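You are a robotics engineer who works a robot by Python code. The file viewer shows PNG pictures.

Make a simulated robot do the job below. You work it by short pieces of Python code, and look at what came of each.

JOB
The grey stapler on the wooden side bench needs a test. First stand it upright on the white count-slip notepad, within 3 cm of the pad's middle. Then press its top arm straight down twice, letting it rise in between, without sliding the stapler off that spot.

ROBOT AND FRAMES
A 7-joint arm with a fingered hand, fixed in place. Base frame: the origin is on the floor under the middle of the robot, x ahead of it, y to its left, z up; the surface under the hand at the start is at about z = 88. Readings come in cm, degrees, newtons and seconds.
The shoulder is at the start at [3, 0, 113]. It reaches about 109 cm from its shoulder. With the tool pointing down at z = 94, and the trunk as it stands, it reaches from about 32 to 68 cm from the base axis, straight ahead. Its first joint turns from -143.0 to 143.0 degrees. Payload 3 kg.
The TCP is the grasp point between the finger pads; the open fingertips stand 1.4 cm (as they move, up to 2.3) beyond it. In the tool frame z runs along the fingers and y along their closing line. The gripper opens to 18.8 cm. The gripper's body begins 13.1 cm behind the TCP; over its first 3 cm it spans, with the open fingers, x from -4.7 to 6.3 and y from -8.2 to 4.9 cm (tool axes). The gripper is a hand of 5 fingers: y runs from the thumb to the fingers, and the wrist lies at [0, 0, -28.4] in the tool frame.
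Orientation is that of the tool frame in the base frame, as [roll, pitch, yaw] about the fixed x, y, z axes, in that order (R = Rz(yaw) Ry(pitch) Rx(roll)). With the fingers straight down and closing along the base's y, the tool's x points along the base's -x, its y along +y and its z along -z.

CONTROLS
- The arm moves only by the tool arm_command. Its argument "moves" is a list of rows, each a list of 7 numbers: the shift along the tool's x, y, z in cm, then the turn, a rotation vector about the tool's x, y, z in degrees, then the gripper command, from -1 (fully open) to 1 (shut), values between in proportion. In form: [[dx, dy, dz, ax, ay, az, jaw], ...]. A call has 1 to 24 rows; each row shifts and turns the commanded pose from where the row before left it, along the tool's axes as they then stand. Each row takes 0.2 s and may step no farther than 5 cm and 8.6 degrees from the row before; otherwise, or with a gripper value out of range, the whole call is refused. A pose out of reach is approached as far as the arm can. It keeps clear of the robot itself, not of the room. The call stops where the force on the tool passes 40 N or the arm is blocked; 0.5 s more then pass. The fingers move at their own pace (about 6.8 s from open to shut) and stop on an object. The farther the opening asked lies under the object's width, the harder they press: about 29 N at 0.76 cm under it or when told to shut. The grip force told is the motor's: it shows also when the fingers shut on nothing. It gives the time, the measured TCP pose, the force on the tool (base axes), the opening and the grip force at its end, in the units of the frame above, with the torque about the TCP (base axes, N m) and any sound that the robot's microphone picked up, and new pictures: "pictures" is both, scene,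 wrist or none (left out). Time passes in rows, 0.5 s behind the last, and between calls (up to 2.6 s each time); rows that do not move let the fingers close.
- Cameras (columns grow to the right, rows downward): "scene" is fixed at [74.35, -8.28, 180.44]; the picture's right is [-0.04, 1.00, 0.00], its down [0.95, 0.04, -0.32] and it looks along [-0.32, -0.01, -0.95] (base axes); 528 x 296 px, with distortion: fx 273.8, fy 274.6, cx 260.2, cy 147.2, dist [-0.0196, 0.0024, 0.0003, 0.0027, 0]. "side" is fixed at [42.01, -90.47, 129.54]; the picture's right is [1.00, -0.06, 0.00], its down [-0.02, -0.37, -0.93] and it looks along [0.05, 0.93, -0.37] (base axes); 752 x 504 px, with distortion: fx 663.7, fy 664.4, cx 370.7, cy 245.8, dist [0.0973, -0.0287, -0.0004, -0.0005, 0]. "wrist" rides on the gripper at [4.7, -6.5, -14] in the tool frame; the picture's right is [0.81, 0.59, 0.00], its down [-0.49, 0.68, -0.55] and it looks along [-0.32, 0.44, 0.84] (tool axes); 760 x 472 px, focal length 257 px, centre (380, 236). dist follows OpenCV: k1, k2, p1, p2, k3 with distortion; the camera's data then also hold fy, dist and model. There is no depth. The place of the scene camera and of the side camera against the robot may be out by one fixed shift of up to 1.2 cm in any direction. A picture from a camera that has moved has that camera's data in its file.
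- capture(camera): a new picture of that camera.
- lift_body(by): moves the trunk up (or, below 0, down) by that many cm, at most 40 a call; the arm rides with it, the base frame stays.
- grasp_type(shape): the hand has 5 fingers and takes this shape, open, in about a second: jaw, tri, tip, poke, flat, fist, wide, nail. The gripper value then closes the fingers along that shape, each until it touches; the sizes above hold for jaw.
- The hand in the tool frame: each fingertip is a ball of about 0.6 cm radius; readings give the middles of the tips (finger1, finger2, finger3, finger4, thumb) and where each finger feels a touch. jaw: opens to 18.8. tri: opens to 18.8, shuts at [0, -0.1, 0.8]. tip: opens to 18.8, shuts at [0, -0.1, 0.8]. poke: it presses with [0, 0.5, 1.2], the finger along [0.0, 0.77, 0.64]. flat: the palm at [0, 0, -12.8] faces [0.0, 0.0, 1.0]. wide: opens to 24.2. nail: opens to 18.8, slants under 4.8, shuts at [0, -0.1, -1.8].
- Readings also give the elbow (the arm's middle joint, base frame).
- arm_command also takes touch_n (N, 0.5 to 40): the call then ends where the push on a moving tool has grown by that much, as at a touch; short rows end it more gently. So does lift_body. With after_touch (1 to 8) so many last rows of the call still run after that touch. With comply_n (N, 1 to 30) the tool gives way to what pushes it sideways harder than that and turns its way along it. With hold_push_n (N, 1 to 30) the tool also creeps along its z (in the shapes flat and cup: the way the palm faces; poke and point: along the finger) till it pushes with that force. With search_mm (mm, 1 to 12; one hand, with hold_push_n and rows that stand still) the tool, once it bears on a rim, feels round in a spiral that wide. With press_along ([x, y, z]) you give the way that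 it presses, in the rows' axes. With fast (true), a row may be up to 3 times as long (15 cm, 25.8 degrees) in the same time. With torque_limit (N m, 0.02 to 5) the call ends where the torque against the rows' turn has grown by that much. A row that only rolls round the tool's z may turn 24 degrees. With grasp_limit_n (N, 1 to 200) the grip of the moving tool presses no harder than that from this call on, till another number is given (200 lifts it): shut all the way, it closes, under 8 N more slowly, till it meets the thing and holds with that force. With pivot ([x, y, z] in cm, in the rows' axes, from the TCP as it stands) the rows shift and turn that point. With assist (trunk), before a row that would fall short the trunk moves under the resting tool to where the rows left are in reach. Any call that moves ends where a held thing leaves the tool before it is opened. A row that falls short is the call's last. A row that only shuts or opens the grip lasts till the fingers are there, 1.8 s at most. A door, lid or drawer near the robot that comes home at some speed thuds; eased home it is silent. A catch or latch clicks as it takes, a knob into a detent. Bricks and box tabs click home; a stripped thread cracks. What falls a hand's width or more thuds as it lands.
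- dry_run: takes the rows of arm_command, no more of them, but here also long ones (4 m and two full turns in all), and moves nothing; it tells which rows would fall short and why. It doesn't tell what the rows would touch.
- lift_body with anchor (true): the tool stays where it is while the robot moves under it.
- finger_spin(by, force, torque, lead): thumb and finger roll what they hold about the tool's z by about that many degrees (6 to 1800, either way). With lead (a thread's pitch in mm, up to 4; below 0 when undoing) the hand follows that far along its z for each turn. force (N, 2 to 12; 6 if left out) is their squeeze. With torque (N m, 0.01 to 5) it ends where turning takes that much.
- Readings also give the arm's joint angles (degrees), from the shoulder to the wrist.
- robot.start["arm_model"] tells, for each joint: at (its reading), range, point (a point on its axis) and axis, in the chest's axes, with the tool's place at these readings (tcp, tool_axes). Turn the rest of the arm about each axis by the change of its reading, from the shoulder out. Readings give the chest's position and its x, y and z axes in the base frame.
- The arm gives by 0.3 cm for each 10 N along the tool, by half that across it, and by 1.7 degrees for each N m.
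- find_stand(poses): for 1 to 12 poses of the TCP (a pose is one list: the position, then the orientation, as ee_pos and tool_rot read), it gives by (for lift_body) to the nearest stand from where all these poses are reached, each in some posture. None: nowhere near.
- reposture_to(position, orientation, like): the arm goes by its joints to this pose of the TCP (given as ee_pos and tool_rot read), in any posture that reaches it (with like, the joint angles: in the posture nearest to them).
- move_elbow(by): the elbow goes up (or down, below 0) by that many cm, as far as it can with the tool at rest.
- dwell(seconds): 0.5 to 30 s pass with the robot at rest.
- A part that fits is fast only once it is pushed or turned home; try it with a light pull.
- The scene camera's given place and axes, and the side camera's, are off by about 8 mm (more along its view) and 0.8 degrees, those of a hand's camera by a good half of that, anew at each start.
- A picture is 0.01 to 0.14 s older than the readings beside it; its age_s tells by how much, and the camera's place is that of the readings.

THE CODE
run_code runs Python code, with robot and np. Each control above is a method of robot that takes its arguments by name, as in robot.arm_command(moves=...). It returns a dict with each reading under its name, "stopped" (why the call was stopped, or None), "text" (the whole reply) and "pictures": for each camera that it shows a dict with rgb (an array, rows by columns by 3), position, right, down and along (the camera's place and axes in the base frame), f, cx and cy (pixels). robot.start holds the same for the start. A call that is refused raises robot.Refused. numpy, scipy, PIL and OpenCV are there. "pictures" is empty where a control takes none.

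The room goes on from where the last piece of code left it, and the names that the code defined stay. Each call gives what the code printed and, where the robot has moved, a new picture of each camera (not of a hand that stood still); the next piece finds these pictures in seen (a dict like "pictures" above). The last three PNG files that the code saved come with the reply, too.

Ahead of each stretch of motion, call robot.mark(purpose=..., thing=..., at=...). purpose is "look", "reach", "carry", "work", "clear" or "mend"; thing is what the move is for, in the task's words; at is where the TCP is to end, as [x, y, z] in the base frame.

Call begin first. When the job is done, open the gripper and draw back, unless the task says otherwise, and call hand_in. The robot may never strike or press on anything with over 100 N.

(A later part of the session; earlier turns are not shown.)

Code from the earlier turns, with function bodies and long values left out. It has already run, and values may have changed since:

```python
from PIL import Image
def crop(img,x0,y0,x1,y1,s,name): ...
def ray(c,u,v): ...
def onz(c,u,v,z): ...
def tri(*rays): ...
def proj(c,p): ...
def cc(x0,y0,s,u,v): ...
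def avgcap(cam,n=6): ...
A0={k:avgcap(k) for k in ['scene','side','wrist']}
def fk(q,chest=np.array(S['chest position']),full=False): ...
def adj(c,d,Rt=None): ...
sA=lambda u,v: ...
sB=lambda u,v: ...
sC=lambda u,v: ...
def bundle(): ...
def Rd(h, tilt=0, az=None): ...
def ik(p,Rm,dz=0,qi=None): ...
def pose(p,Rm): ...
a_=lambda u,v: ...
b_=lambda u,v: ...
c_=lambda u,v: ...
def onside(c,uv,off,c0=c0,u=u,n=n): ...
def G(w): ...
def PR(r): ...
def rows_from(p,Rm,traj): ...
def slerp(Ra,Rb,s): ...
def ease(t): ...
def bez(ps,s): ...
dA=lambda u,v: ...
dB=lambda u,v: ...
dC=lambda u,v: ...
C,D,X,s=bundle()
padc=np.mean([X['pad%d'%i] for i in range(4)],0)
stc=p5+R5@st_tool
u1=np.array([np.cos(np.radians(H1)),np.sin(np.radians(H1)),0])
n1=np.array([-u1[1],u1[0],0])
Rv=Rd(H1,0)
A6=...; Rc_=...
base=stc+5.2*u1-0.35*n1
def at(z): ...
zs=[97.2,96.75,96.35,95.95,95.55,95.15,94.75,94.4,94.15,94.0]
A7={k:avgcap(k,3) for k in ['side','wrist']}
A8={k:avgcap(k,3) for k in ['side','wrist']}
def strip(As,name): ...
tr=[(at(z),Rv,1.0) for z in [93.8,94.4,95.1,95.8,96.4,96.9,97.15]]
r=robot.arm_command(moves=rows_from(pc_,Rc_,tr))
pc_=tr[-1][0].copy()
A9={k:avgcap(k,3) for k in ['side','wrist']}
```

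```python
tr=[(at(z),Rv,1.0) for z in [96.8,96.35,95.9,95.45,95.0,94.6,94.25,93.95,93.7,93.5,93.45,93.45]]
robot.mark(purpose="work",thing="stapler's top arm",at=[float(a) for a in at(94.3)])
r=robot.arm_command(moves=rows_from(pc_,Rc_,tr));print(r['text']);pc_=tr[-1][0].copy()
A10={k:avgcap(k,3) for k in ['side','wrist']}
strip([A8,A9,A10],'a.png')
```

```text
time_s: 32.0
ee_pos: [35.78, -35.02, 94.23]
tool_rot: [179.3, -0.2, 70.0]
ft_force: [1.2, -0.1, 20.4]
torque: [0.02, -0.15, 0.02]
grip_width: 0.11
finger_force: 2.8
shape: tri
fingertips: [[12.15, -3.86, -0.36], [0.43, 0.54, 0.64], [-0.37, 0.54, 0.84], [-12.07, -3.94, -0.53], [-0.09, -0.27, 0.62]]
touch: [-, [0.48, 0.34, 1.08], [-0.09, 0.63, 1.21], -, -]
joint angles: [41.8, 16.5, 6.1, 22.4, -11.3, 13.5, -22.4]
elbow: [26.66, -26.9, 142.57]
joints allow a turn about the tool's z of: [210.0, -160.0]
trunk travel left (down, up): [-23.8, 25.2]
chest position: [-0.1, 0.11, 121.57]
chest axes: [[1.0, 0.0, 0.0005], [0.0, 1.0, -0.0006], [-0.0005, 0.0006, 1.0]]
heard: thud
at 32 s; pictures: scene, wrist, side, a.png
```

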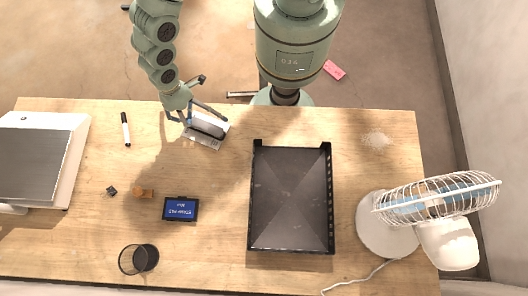

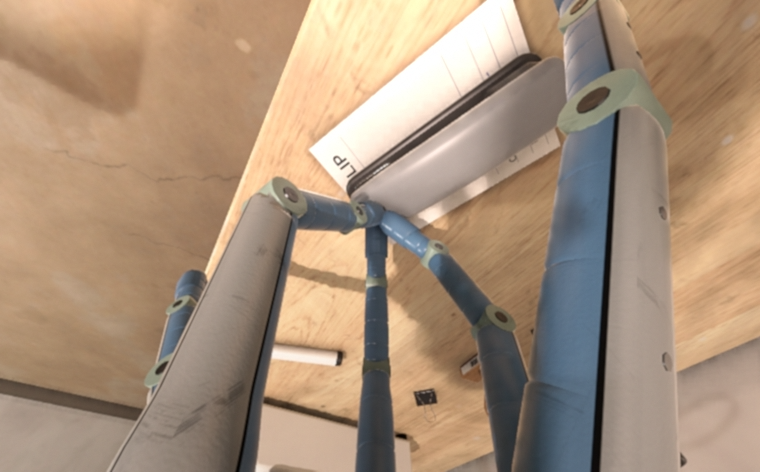

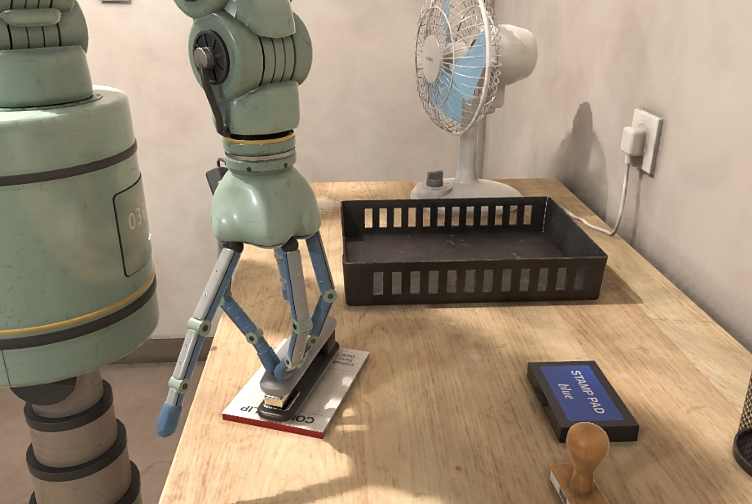

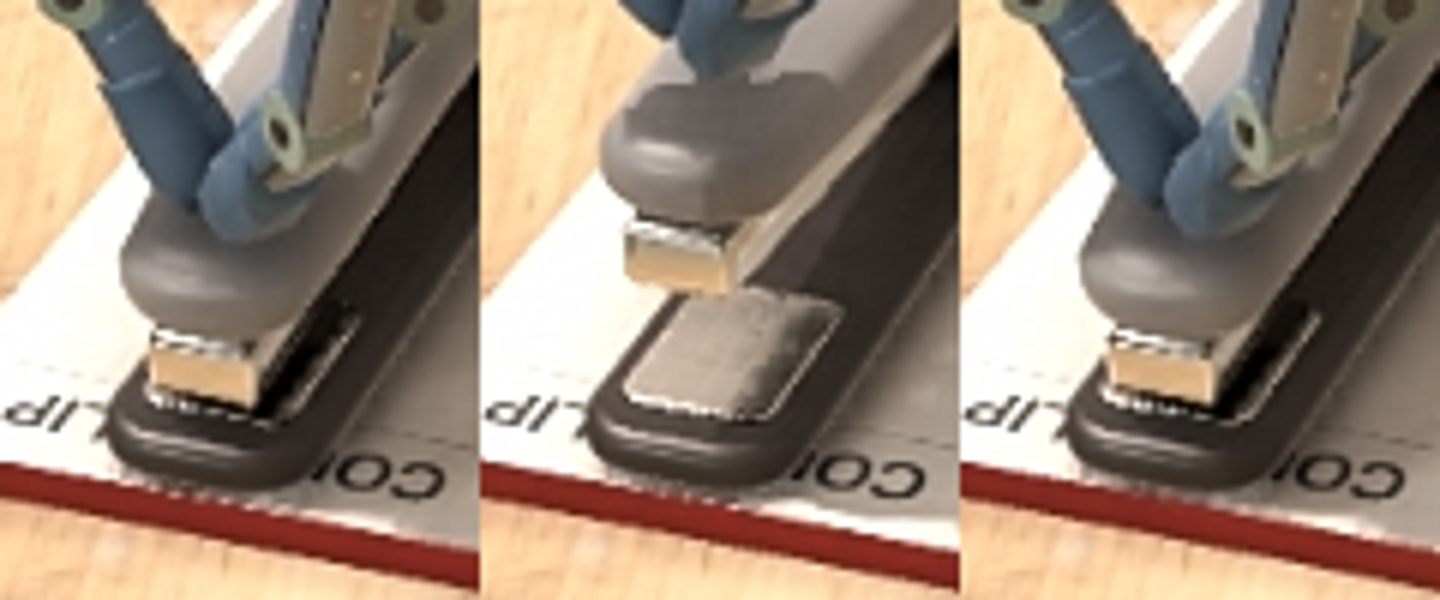

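```python
tr=[(at(z),Rv,1.0) for z in [93.8,94.4,95.1,95.8,96.6,97.5]]
N=14
for i in range(1,N+1):
    t=i/N;z=97.5+14.5*(t+t*t-t**3)
    tr.append((at(z),Rv,-1.0))
rw=rows_from(pc_,Rc_,tr)
d=robot.dry_run(moves=rw);print(d['text'])
if d['text'].startswith('every row'):
    robot.mark(purpose="clear",thing="grey stapler",at=[float(a) for a in tr[-1][0]])
    r=robot.arm_command(moves=rw);print(r['text']);pc_=tr[-1][0].copy()
A11={k:avgcap(k,3) for k in ['scene','side','wrist']}
strip([A6,A9,A11],'a.png')
crop(A11['side']['rgb'],190,260,420,450,6,'b.png')
Image.fromarray(np.vstack([A0['scene']['rgb'][80:],A11['scene']['rgb'][80:]])).resize((1320,1080),Image.BICUBIC).save('c.png')
p6=np.array([36.08,-34.77,97.47]);w6=adj(A6['wrist'],D['wrist'],Rv)
for uv in [(385,570),(935,157)]:
    q=onz(w6,*cc(260,20,4,*uv),89.2)-padc;print('base edge in pad axes',q@u1,q@n1)
for uv in [(625,925),(893,525),(505,962)]:
    q=onz(C['side'],*cc(190,260,6,*uv),89.2)-padc;print('side: base edge in pad axes',q@u1,q@n1)
```

```text
every row is in reach
fingertips at the last pose, as now bent (base frame): [[36.2, -21.9, 112.4], [36.5, -34.5, 111.4], [36.1, -35.2, 111.2], [27.9, -44.7, 112.5], [35.6, -34.6, 111.4]]
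time_s: 36.3
ee_pos: [35.77, -34.58, 112.04]
tool_rot: [179.7, -0.2, 69.9]
ft_force: [0.5, -0.4, 0.3]
torque: [-0.01, -0.02, 0.0]
grip_width: 18.71
finger_force: 0.0
shape: tri
fingertips: [[13.7, -4.5, -1.73], [5.87, 8.23, 0.8], [-5.84, 8.09, 0.84], [-13.76, -4.46, -1.82], [0.03, -10.03, 0.7]]
joint angles: [39.8, 10.8, 6.2, 19.2, -10.8, 23.5, -22.8]
elbow: [22.34, -22.46, 153.7]
joints allow a turn about the tool's z of: [210.0, -150.0]
trunk travel left (down, up): [-23.8, 25.2]
chest position: [-0.03, 0.0, 121.6]
chest axes: [[1.0, 0.0, 0.0], [0.0, 1.0, 0.0], [0.0, 0.0, 1.0]]
base edge in pad axes 5.949450386202998 -1.8085607614614065
base edge in pad axes -6.362288593010481 -1.731655262007892
side: base edge in pad axes 6.070689162962606 1.7605927024531893
side: base edge in pad axes -6.762111855838699 1.7605639237809134
side: base edge in pad axes 7.470489077394183 0.3172966349058458
at 36 s; pictures: scene, wrist, side, a.png, b.png, c.png
```

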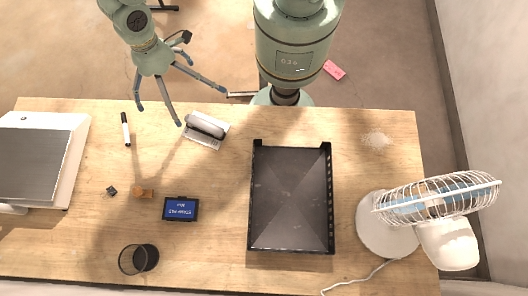

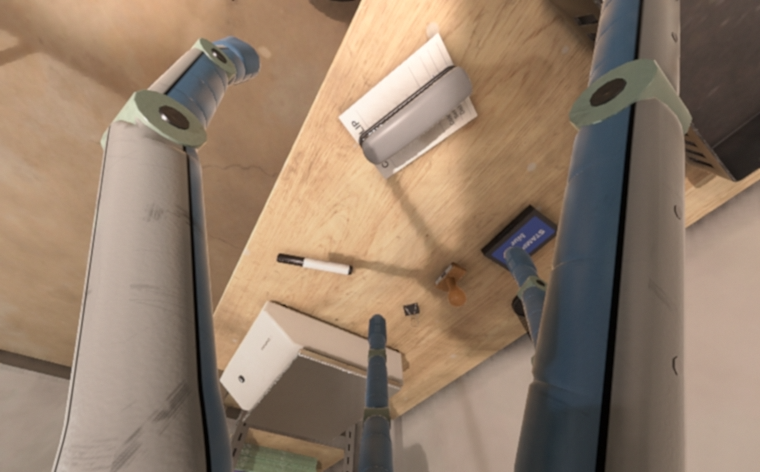

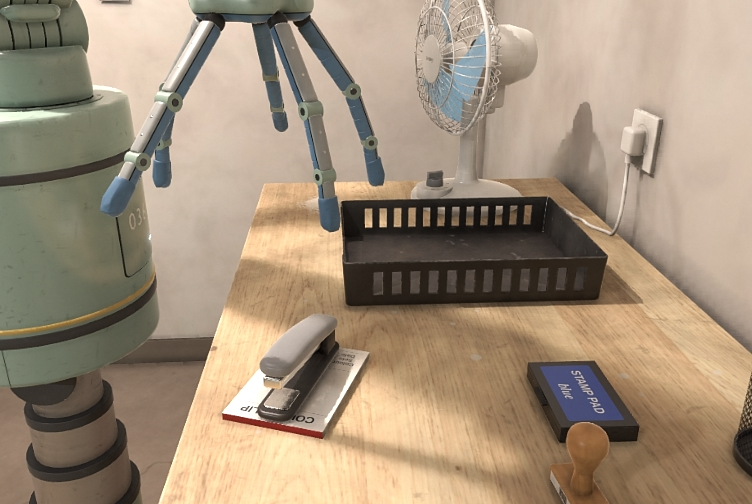

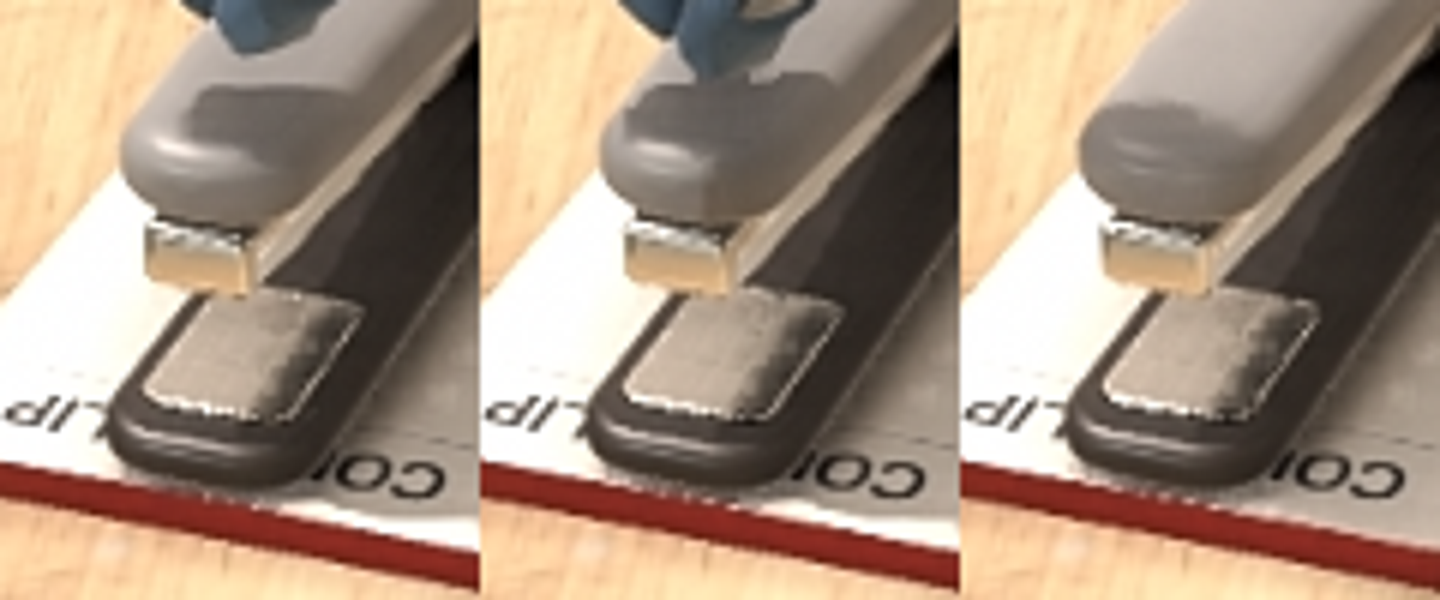

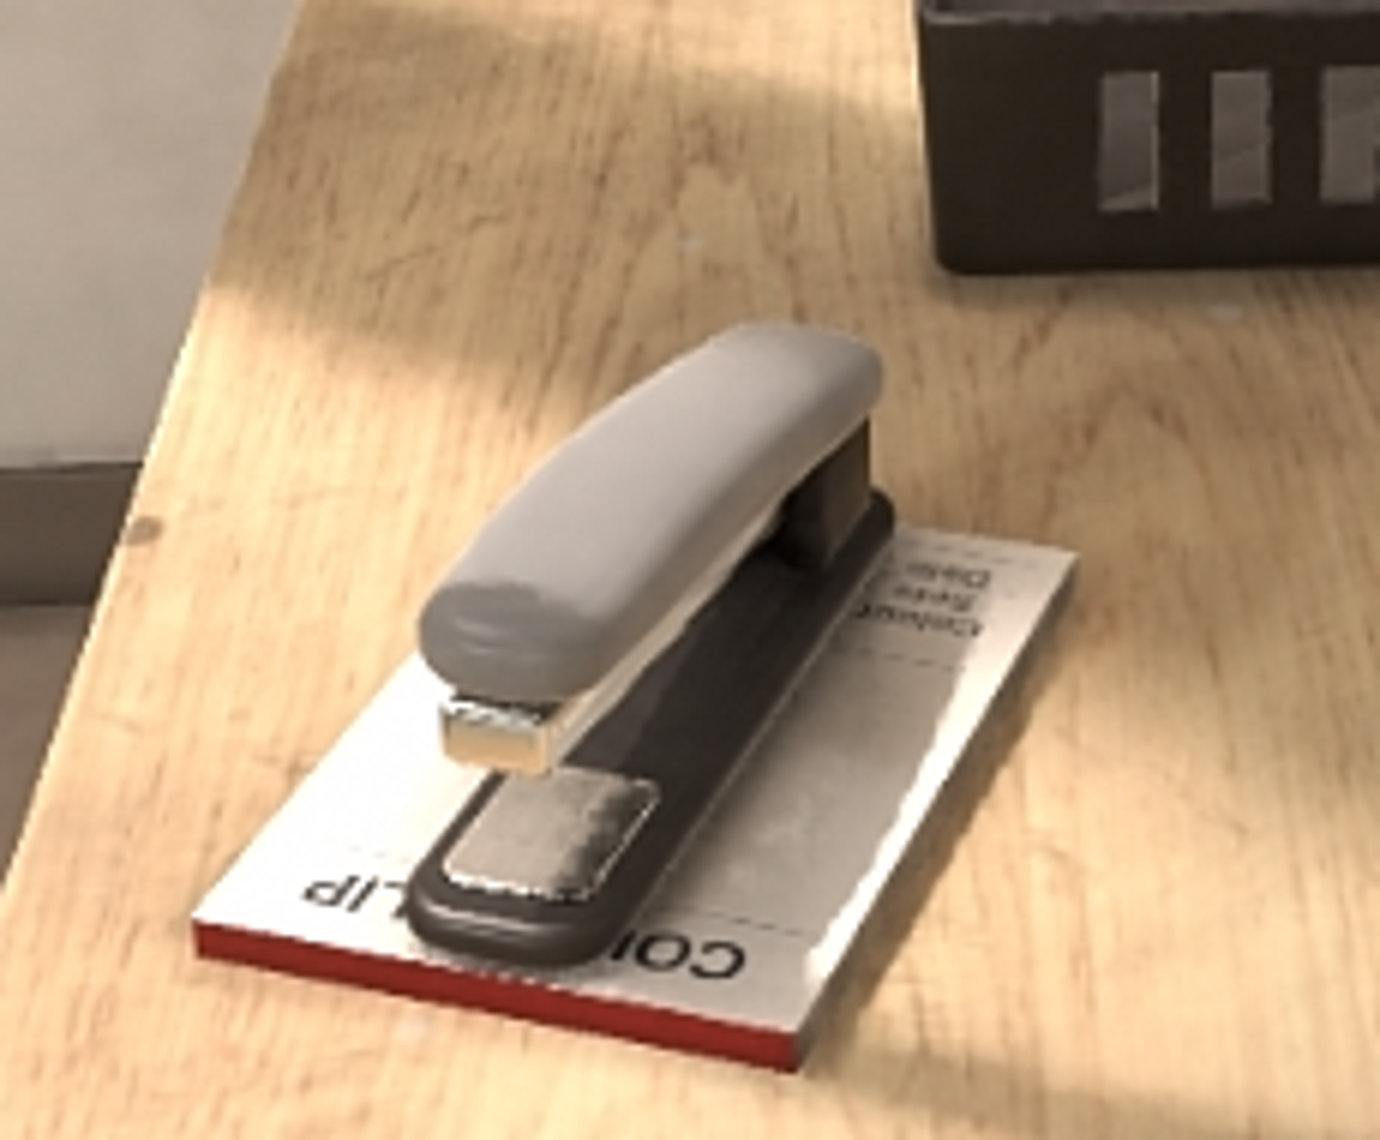

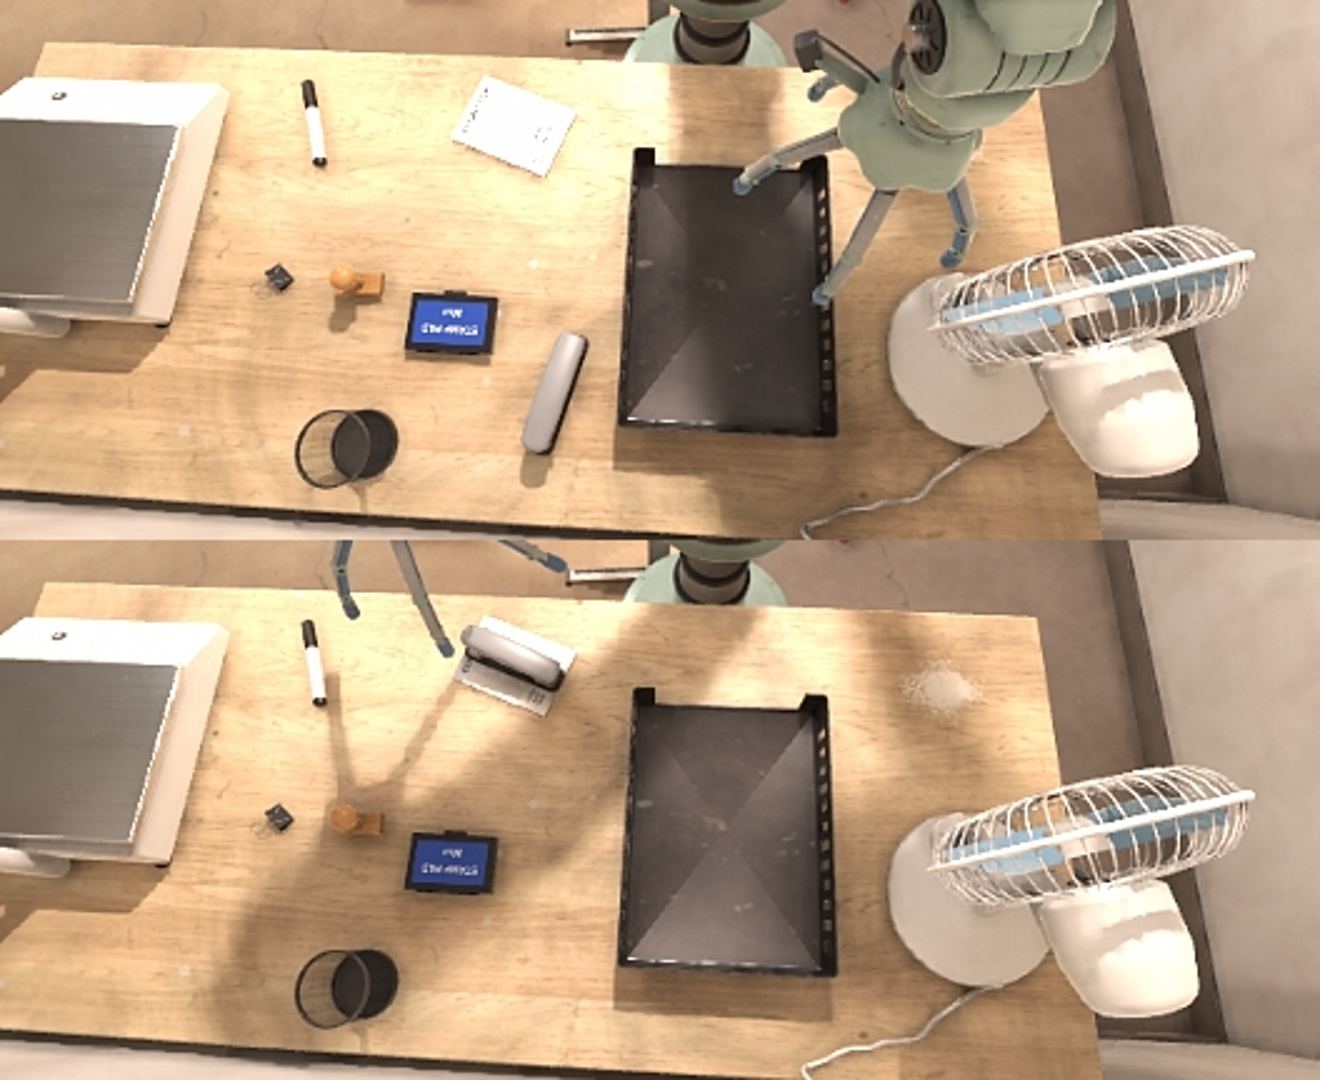

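Request:
hand_in()

```text
Handed in.
```

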